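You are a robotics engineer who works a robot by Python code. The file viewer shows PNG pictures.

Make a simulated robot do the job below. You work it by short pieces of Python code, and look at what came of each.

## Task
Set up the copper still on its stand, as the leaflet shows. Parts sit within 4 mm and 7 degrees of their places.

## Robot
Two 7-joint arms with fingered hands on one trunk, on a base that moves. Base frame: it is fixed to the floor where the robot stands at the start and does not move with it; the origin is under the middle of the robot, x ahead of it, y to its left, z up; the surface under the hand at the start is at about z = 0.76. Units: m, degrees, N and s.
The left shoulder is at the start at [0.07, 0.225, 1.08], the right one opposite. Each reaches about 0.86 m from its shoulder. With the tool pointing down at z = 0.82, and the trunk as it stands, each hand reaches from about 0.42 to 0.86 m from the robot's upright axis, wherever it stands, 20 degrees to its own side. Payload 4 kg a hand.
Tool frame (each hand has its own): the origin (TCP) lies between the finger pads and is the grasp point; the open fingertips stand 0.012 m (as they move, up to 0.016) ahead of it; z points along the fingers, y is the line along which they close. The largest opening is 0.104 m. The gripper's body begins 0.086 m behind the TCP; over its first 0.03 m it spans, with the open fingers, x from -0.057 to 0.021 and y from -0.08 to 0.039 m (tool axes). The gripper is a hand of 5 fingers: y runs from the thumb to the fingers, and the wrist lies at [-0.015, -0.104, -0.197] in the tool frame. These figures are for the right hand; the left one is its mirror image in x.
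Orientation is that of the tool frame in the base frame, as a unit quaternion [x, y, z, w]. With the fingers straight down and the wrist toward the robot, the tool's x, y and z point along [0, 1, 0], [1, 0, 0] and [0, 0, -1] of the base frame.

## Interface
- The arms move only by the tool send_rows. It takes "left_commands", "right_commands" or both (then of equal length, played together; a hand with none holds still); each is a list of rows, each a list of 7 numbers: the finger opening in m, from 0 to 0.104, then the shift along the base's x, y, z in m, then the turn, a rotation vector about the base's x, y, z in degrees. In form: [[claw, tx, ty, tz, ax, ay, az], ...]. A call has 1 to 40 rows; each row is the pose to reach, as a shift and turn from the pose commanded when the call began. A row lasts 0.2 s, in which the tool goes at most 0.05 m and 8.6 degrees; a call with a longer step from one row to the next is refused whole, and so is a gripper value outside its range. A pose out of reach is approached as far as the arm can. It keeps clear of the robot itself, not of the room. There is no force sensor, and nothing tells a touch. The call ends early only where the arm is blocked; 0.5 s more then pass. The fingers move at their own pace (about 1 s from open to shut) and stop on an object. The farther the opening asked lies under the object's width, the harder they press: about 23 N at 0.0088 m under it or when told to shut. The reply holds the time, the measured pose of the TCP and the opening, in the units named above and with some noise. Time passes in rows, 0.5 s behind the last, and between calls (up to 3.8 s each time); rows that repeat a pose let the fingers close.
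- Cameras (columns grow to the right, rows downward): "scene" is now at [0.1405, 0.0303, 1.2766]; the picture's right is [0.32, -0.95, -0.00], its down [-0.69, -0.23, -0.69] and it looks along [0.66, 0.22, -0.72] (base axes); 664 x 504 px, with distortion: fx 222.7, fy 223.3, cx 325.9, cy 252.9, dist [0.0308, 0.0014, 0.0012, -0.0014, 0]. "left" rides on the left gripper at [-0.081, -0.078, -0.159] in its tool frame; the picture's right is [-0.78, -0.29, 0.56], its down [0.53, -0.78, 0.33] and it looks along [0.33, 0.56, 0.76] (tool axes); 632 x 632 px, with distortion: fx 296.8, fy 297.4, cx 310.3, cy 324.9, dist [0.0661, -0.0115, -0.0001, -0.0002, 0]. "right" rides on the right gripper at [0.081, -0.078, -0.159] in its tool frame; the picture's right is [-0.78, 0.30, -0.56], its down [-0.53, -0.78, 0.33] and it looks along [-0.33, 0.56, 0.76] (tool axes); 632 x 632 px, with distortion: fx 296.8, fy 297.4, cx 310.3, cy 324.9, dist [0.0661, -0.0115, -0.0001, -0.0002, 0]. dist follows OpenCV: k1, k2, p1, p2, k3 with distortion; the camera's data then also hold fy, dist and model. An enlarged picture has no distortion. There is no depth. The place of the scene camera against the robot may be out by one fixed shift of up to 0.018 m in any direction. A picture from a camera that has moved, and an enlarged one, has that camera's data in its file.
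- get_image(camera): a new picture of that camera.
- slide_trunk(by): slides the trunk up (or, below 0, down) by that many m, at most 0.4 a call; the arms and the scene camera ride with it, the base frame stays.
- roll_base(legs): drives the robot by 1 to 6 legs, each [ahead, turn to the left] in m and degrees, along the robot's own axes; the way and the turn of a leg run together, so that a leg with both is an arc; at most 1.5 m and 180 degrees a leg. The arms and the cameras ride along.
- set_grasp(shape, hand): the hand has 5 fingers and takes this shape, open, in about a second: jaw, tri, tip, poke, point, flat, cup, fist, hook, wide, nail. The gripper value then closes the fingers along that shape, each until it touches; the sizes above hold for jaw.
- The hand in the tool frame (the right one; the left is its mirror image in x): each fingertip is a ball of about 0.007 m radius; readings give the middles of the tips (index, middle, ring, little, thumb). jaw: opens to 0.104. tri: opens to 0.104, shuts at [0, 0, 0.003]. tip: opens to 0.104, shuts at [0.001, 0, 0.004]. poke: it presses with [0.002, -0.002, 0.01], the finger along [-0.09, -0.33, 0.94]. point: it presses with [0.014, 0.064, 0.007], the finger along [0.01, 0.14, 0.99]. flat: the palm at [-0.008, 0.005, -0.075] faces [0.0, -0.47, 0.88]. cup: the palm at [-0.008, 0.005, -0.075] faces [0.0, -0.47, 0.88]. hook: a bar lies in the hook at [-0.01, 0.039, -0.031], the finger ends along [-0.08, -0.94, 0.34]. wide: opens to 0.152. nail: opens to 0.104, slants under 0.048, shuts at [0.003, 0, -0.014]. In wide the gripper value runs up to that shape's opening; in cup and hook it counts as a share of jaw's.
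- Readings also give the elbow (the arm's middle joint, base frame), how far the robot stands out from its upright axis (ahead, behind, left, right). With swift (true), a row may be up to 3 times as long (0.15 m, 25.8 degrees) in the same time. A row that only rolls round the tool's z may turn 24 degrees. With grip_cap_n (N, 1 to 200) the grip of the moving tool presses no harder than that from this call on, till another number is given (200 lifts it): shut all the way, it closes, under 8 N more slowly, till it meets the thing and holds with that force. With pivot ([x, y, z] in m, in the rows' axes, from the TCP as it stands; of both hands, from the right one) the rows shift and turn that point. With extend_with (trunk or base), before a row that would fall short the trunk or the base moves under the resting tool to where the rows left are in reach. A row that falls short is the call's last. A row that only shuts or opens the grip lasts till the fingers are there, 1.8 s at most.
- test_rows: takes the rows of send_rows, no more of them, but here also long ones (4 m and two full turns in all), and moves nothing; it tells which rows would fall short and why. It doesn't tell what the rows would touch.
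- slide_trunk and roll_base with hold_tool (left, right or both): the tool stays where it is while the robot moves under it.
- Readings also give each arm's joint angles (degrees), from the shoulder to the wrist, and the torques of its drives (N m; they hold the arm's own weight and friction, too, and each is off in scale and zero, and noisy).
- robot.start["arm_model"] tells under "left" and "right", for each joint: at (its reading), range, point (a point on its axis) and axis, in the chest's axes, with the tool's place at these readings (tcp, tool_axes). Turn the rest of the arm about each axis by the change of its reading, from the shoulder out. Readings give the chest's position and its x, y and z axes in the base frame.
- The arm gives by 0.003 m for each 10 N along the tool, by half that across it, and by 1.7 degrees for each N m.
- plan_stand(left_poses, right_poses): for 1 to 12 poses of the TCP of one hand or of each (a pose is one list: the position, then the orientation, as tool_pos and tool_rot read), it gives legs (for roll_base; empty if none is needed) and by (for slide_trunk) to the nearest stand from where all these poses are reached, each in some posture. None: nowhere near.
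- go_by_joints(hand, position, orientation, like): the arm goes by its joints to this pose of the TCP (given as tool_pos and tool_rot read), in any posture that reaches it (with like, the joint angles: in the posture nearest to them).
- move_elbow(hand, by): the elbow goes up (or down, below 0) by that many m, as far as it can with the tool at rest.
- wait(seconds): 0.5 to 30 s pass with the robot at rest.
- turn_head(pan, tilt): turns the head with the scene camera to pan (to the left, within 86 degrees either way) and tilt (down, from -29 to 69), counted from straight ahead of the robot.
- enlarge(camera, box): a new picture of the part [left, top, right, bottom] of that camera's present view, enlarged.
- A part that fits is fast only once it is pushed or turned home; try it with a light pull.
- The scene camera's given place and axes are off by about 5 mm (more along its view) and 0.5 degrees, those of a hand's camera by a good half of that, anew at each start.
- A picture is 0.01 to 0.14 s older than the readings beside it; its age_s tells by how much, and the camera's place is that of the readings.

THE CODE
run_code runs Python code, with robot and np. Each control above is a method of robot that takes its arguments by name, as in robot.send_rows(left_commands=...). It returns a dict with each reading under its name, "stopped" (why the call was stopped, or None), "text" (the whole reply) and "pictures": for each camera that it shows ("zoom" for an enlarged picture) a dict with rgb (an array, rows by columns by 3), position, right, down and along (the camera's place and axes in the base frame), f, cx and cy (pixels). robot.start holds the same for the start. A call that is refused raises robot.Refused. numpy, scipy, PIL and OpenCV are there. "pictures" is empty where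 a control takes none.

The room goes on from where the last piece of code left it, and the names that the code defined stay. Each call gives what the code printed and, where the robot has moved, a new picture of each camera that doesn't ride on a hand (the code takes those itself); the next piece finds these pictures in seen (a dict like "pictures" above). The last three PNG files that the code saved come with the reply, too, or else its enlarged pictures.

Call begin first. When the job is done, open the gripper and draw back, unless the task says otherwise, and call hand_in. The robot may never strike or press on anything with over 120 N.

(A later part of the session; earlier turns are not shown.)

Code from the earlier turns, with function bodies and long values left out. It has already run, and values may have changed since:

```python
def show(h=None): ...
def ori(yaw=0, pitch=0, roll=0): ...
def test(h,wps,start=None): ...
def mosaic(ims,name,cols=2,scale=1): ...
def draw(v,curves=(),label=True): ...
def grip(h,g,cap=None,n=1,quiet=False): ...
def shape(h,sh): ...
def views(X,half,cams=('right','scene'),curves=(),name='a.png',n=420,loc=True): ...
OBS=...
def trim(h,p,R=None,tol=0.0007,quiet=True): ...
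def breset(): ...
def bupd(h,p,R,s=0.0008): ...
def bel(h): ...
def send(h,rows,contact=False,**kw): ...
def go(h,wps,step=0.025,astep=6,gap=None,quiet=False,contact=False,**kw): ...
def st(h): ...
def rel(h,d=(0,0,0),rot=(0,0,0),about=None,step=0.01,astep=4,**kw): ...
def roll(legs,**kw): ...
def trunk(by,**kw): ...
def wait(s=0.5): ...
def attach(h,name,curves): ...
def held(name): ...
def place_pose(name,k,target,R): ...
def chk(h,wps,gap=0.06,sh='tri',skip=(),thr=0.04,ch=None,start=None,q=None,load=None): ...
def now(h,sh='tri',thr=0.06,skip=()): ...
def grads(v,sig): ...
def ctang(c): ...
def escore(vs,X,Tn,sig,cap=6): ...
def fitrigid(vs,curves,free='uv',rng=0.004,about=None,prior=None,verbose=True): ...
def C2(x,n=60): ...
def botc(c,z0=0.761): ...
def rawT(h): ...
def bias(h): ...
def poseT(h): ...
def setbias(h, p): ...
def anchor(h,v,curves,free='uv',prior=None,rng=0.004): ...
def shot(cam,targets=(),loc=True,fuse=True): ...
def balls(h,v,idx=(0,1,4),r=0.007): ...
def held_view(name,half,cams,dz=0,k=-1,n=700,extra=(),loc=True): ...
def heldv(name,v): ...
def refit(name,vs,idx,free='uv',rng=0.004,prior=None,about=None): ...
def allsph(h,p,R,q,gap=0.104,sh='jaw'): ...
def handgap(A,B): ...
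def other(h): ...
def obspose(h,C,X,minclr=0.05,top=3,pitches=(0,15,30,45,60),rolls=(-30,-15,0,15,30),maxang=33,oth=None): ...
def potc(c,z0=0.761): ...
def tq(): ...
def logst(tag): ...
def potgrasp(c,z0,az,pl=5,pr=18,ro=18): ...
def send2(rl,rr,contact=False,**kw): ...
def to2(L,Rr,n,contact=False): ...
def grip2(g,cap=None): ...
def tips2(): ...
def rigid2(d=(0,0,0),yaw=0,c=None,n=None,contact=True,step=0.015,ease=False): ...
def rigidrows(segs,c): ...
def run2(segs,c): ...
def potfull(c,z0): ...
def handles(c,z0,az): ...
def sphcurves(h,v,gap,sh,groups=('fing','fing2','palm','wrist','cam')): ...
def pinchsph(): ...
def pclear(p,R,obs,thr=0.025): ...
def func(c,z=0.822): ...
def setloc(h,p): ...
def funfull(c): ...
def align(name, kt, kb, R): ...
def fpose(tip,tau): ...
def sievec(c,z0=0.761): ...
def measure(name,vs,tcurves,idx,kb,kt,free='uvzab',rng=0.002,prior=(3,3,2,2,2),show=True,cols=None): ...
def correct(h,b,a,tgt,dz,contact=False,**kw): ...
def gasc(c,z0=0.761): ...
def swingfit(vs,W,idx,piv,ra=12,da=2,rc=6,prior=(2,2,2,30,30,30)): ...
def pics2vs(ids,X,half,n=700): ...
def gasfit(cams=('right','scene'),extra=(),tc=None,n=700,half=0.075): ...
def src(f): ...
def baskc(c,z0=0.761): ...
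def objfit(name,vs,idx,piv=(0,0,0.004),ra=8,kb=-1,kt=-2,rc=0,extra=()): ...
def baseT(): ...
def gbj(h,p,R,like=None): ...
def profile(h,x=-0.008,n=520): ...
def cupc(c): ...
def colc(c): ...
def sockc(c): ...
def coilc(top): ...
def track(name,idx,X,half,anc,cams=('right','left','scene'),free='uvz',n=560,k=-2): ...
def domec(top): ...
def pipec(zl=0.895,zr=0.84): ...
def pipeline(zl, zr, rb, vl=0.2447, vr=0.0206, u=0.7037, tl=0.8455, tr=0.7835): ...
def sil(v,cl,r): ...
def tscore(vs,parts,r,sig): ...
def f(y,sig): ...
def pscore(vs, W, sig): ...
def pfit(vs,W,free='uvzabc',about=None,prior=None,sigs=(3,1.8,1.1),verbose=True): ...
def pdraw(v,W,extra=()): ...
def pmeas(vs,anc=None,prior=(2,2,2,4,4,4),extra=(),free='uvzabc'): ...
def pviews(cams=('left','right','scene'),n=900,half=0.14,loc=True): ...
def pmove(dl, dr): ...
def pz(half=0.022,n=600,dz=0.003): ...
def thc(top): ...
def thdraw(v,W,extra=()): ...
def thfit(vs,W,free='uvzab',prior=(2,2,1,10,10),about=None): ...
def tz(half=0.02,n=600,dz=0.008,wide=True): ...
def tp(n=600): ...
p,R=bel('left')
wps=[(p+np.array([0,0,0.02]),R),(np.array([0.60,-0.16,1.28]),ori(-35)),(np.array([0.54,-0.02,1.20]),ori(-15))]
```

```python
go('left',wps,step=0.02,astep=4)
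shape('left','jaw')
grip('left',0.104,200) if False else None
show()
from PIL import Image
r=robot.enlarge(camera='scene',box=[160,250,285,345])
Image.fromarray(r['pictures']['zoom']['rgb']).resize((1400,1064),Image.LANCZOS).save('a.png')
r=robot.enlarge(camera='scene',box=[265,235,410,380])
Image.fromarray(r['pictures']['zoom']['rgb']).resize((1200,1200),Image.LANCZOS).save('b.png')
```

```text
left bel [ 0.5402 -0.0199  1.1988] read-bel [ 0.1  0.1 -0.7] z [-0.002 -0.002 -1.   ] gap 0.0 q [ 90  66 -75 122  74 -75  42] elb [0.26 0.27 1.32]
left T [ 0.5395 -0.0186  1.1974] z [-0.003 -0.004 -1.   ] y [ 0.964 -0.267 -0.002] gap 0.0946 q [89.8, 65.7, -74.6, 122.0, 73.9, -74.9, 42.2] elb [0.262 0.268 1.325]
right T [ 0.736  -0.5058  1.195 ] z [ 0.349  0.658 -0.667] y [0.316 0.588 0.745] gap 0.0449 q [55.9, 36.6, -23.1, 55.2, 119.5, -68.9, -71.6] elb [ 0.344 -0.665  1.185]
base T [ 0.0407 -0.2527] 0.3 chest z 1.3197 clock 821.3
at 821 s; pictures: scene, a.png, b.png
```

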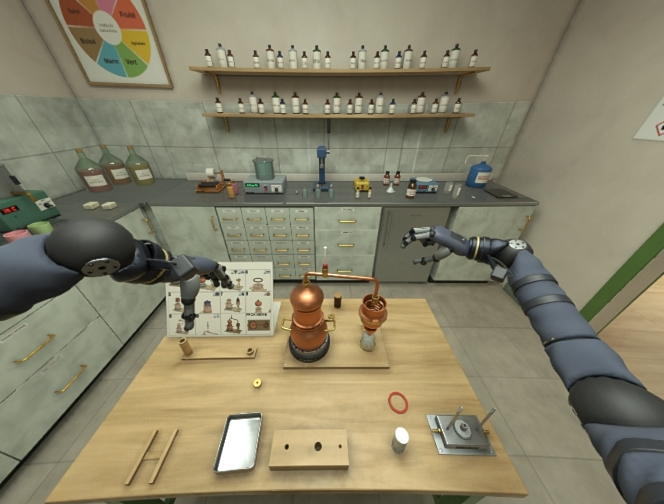

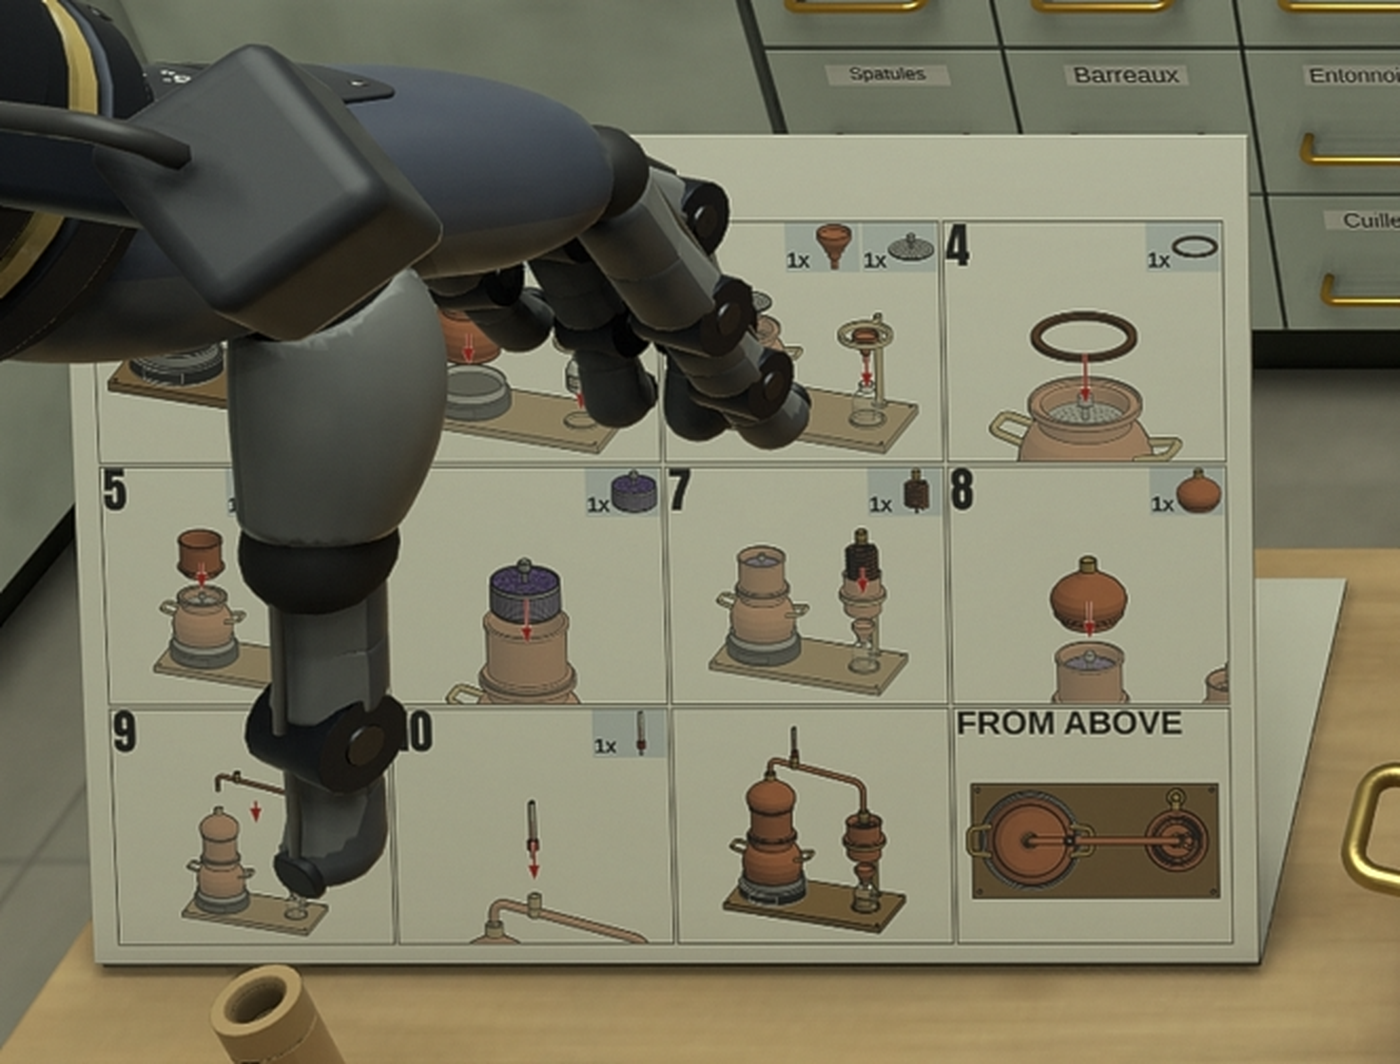

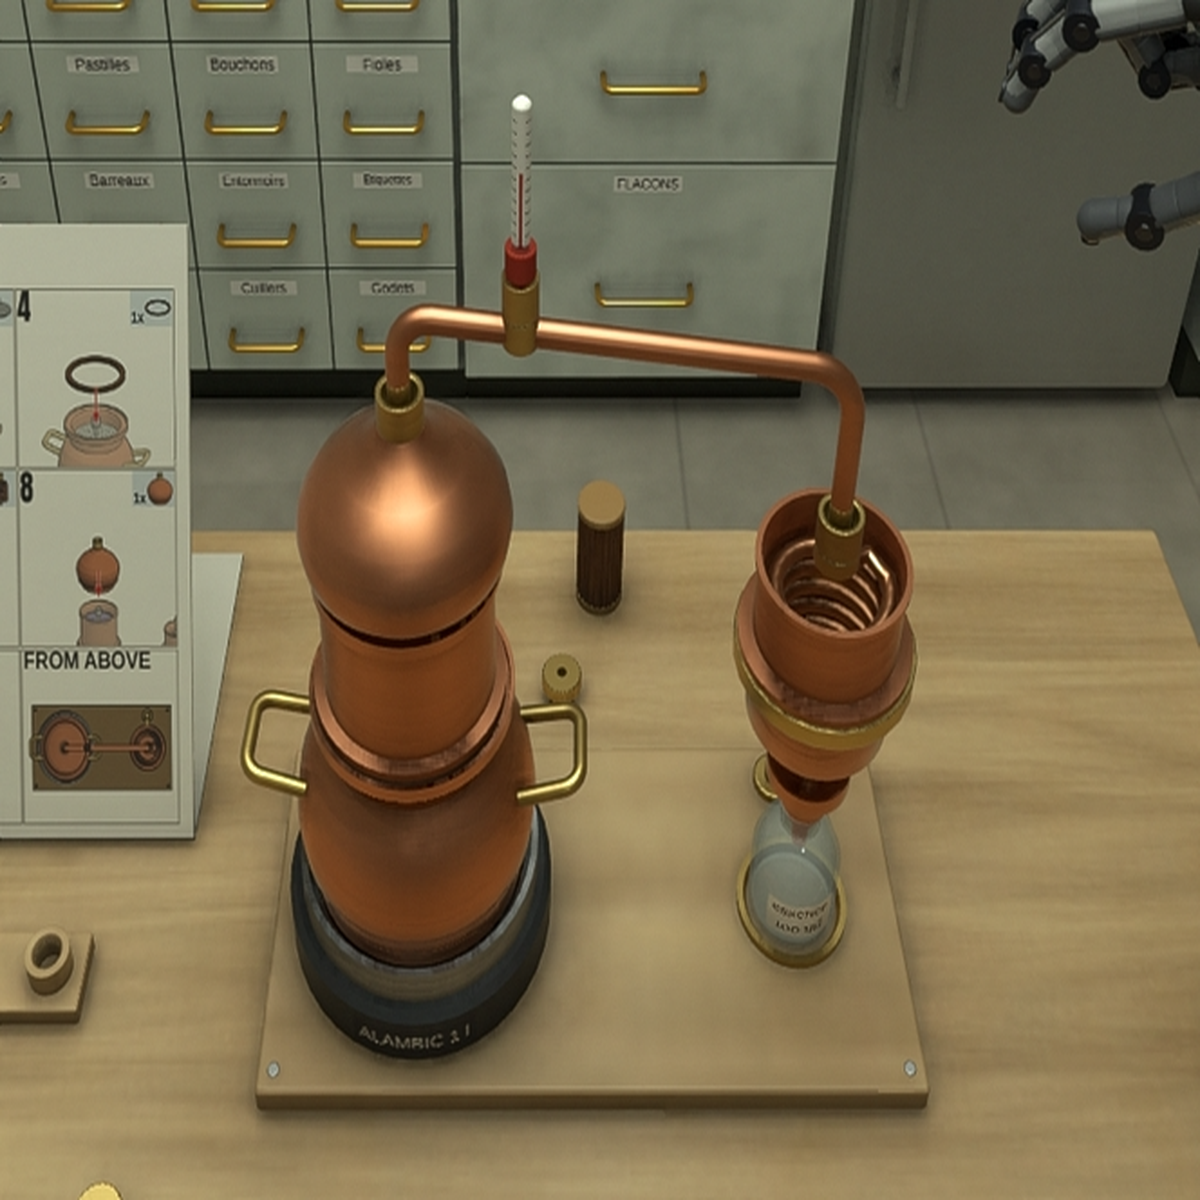

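```python
def zz(cam,box,size):
    r=robot.enlarge(camera=cam,box=box); im=Image.fromarray(r['pictures']['zoom']['rgb'])
    w,h=im.size; s=size/max(w,h); return im.resize((int(w*s),int(h*s)),Image.LANCZOS)
a=zz('scene',[218,309,250,337],900); b=zz('scene',[244,309,276,337],900)
m=Image.new('RGB',(1800,900)); m.paste(a,(0,0)); m.paste(b,(900,0)); m.save('a.png')
import inspect
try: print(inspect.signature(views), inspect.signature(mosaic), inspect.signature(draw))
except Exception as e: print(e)
pl=robot.get_image(camera='left')['pictures']['left']['rgb']; pr=robot.get_image(camera='right')['pictures']['right']['rgb']
Image.fromarray(np.hstack([pl,pr])).save('b.png')
```

```text
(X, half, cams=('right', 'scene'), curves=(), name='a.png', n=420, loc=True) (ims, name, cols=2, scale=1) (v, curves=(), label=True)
at 821 s; pictures: a.png, b.png
```

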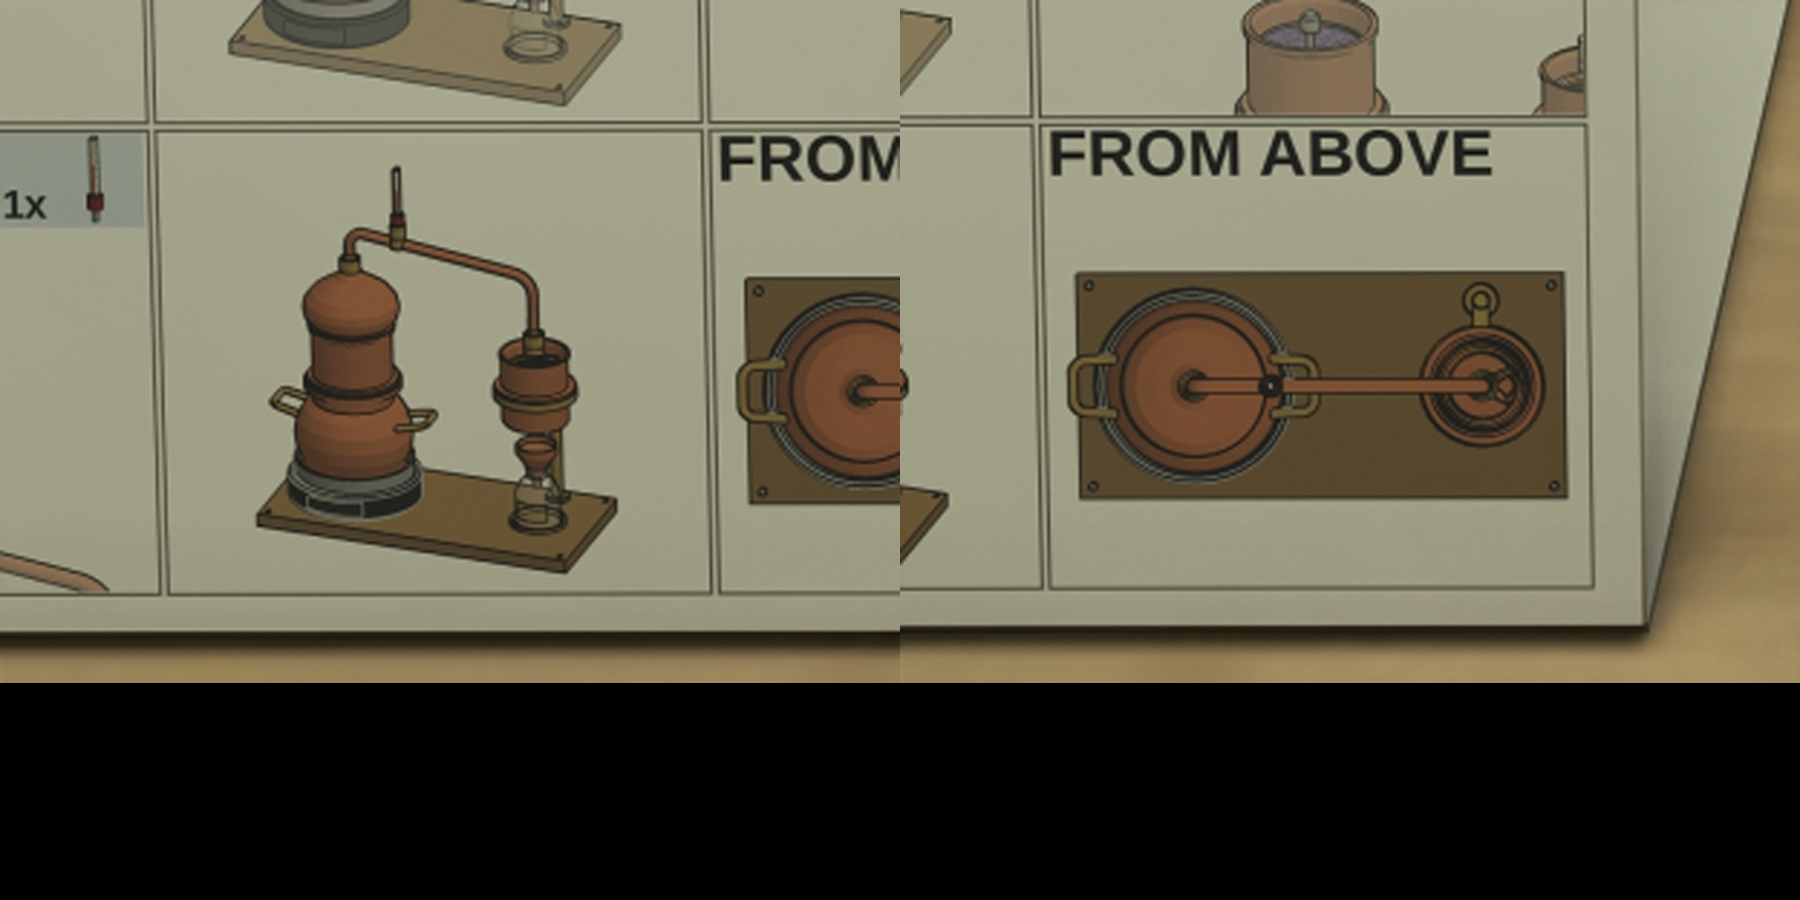

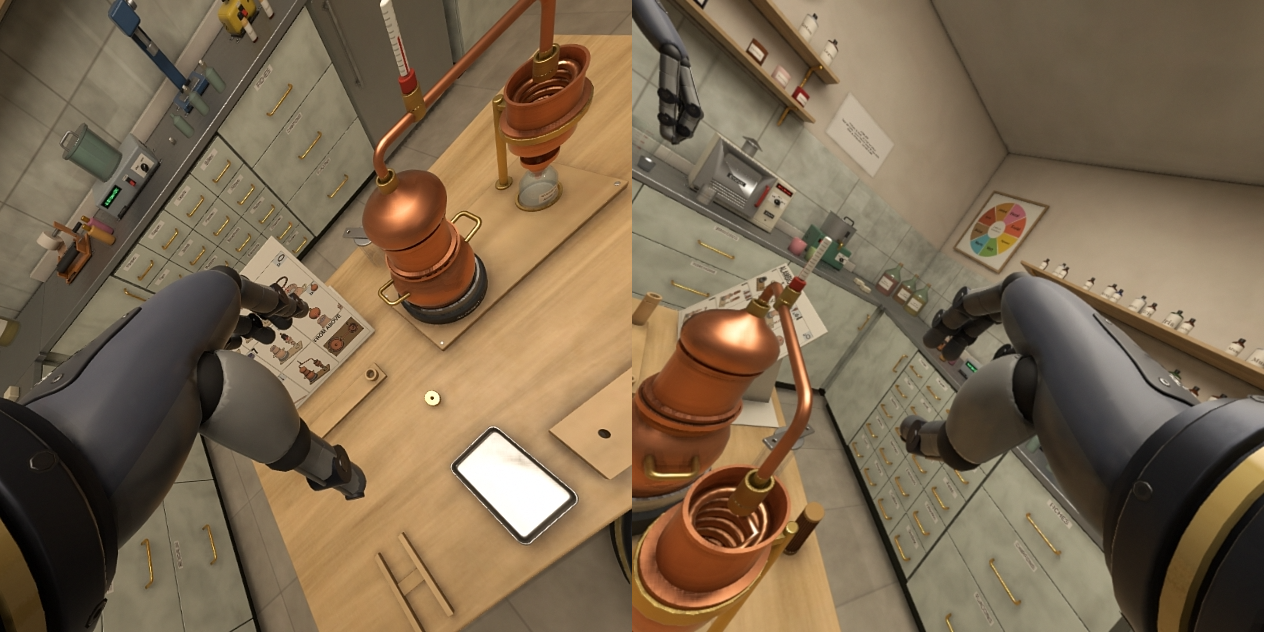

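```python
a=zz('left',[318,305,378,365],900); 
m=Image.new('RGB',(900,900)); m.paste(a,(0,0)); m.save('c.png')
views(np.array([0.733,-0.4233,1.0]),0.06,cams=('left','right','scene'),name='a.png',n=600)
views(np.array([0.734,-0.1985,0.96]),0.10,cams=('left','right','scene'),name='b.png',n=600)
```

```text
left loc 133 of 171 [ 0.2  1.4 -0.9] [ 0.04  0.07 -0.08]
right loc 29 of 49 [ 0.6 -0.6 -1.2] [ 0.02 -0.05 -0.09]
scene loc 155 of 211 [-0.   1.1 -0.5] [0.01 0.01 0.03]
left loc 131 of 174 [-0.1  0.7 -0.2] [ 0.04  0.07 -0.08]
right loc 31 of 52 [ 0.5 -0.5 -1.2] [ 0.01 -0.04 -0.09]
scene loc 150 of 203 [-0.   1.3 -0.4] [0.01 0.02 0.03]
at 821 s; pictures: c.png, a.png, b.png
```

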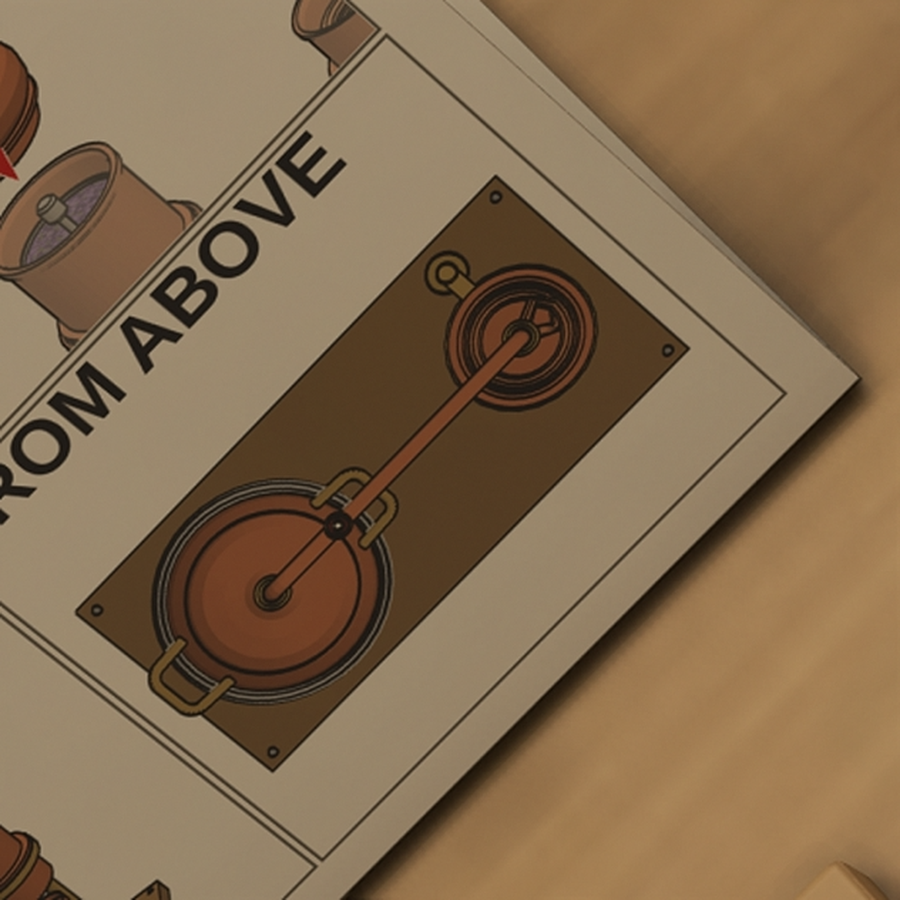

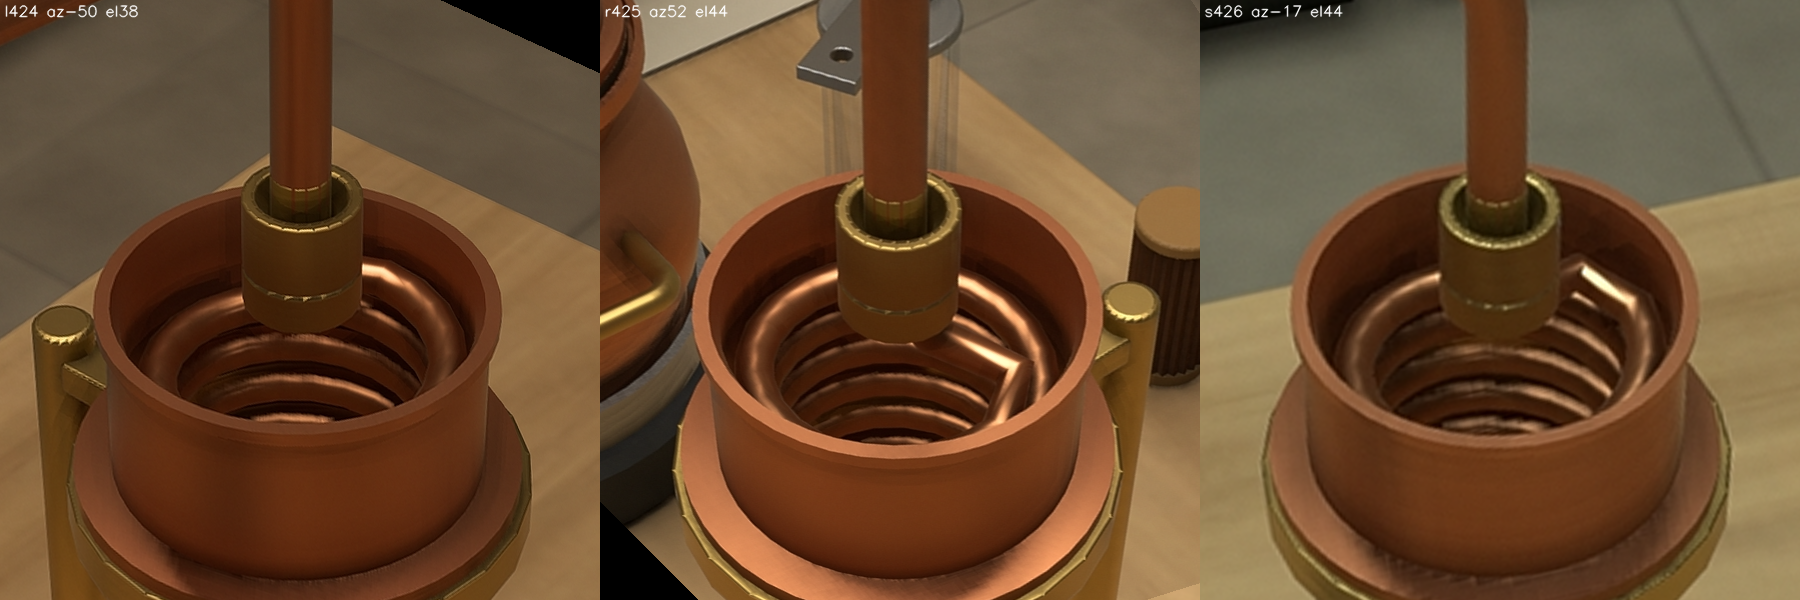

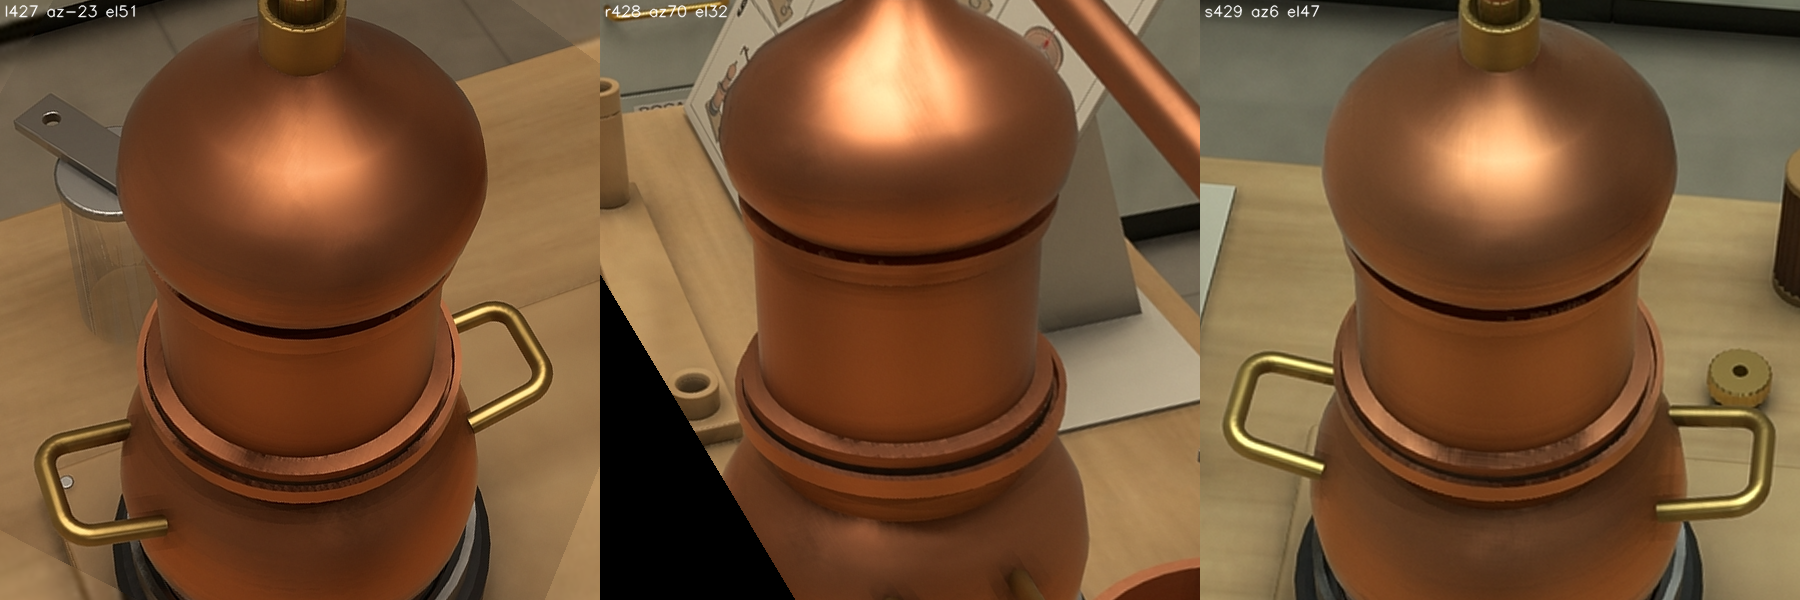

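```python
p,R=bel('right')
wr=[(p+np.array([-0.03,-0.04,0.02]),R),(np.array([0.62,-0.60,1.18]),ori(40,30,0)),(np.array([0.55,-0.58,1.12]),ori(20,10,0))]
print(test('right',wr))
print(chk('right',wr,0.045,'tri'))
```

```text
every row is in reach
right fingertips at the last pose, as now bent (base frame): [[0.733, -0.324, 1.122], [0.745, -0.337, 1.122], [0.72, -0.38, 1.175], [0.725, -0.39, 1.18], [0.694, -0.37, 1.112]]
rows 10 ik err 0.0000 q [ 16.  69.  -8. 120.  66. -62.  13.] []
None
at 821 s; pictures: scene
```

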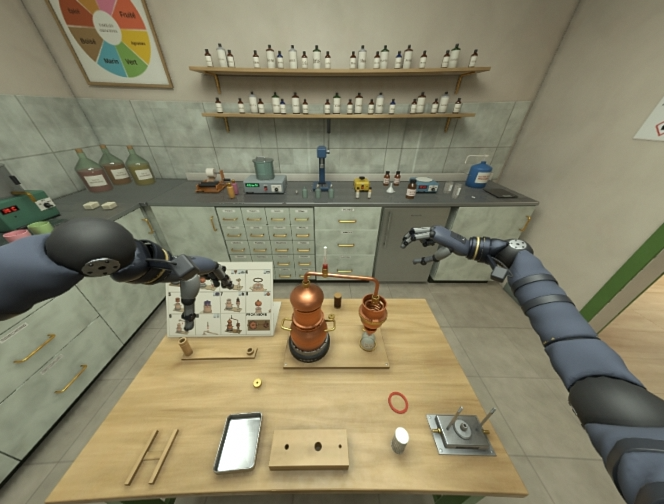

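```python
go('right',wr,step=0.02,astep=4)
shape('right','jaw')
wait(5)
show()
views(np.array([0.733,-0.4233,0.87]),0.11,cams=('left','right','scene'),name='a.png',n=600)
views(np.array([0.7323,-0.2584,1.15]),0.08,cams=('left','right','scene'),name='b.png',n=600)
zz('scene',[110,230,530,500],1500).save('c.png')
```

```text
right bel [ 0.5495 -0.5795  1.1202] read-bel [-0.3  0.3  0.2] z [ 0.163  0.057 -0.985] gap 0.0449 q [ 32  80 -30 120  70 -50  19] elb [ 0.16 -0.8   1.27]
left T [ 0.5395 -0.0191  1.1976] z [-0.003 -0.004 -1.   ] y [ 0.964 -0.267 -0.002] gap 0.0981 q [93.0, 65.8, -77.7, 121.9, 74.8, -74.1, 42.5] elb [0.261 0.268 1.332]
right T [ 0.5493 -0.5794  1.1205] z [ 0.161  0.056 -0.985] y [0.924 0.342 0.17 ] gap 0.1029 q [31.6, 80.2, -30.3, 119.9, 69.7, -50.5, 18.9] elb [ 0.159 -0.8    1.266]
base T [ 0.0407 -0.2527] 0.3 chest z 1.3156 clock 831.6
left loc 145 of 184 [-0.1  0.1 -0.3] [ 0.    0.   -0.03]
right loc 151 of 208 [ 0.7  0.9 -0.4] [ 0.04  0.07 -0.03]
scene loc 166 of 223 [-0.1  1.  -0. ] [-0.01  0.01  0.01]
left loc 137 of 170 [ 0.1  0.2 -0.5] [ 0.01 -0.   -0.04]
right loc 154 of 212 [ 0.2  0.5 -0.4] [ 0.04  0.07 -0.03]
scene loc 174 of 232 [ 0.   1.2 -0.2] [-0.01  0.02  0.01]
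at 832 s; pictures: scene, a.png, b.png, c.png
```

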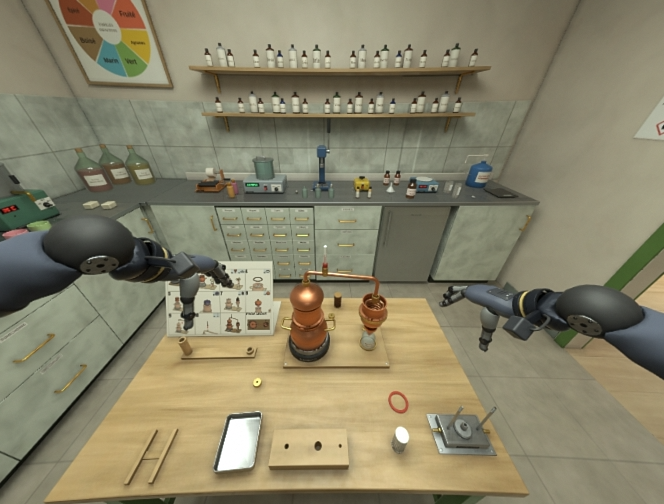

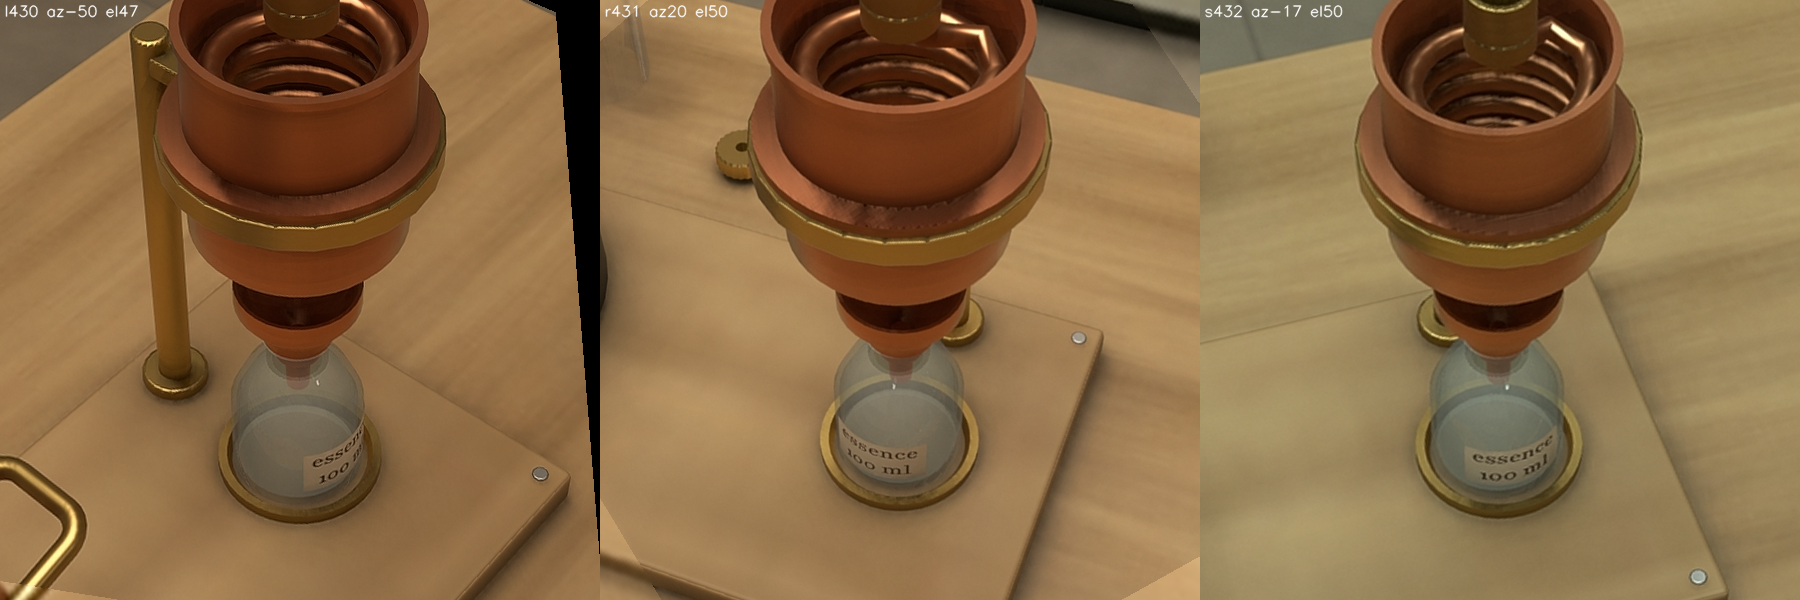

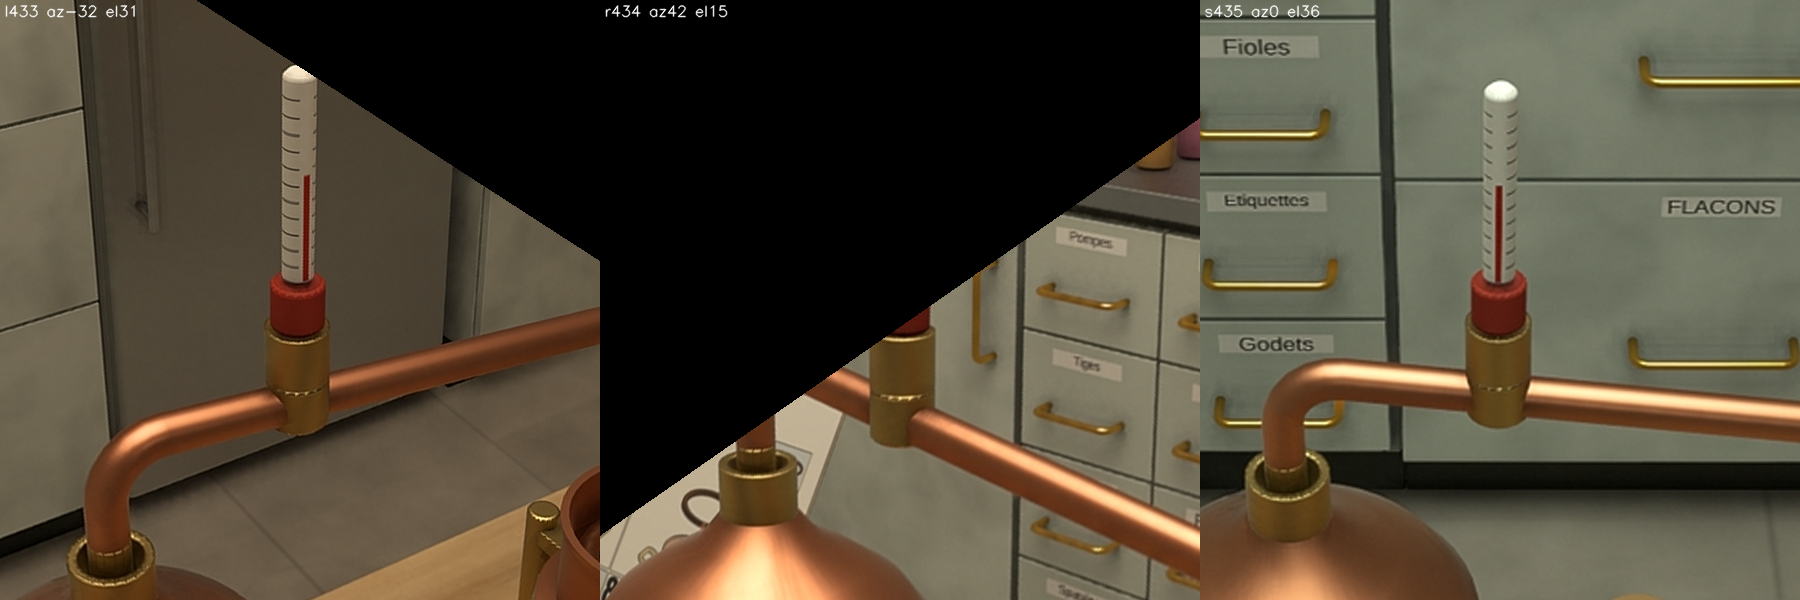

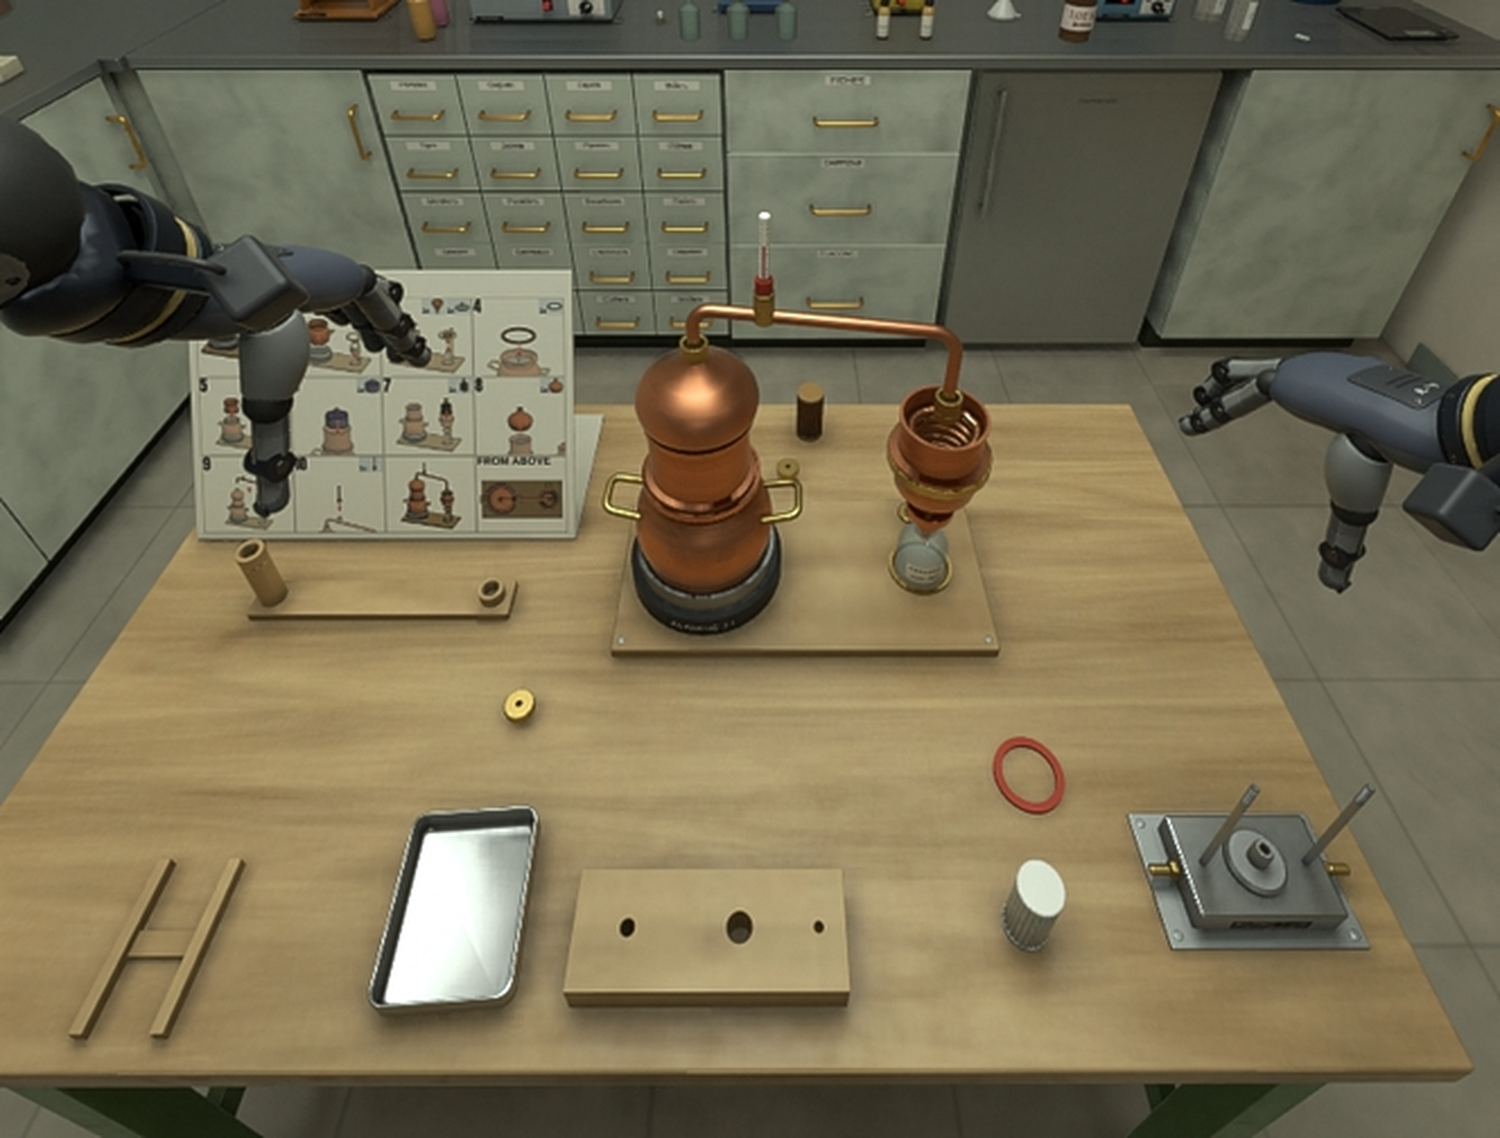

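Request:
hand_in()

```text
Handed in.
```

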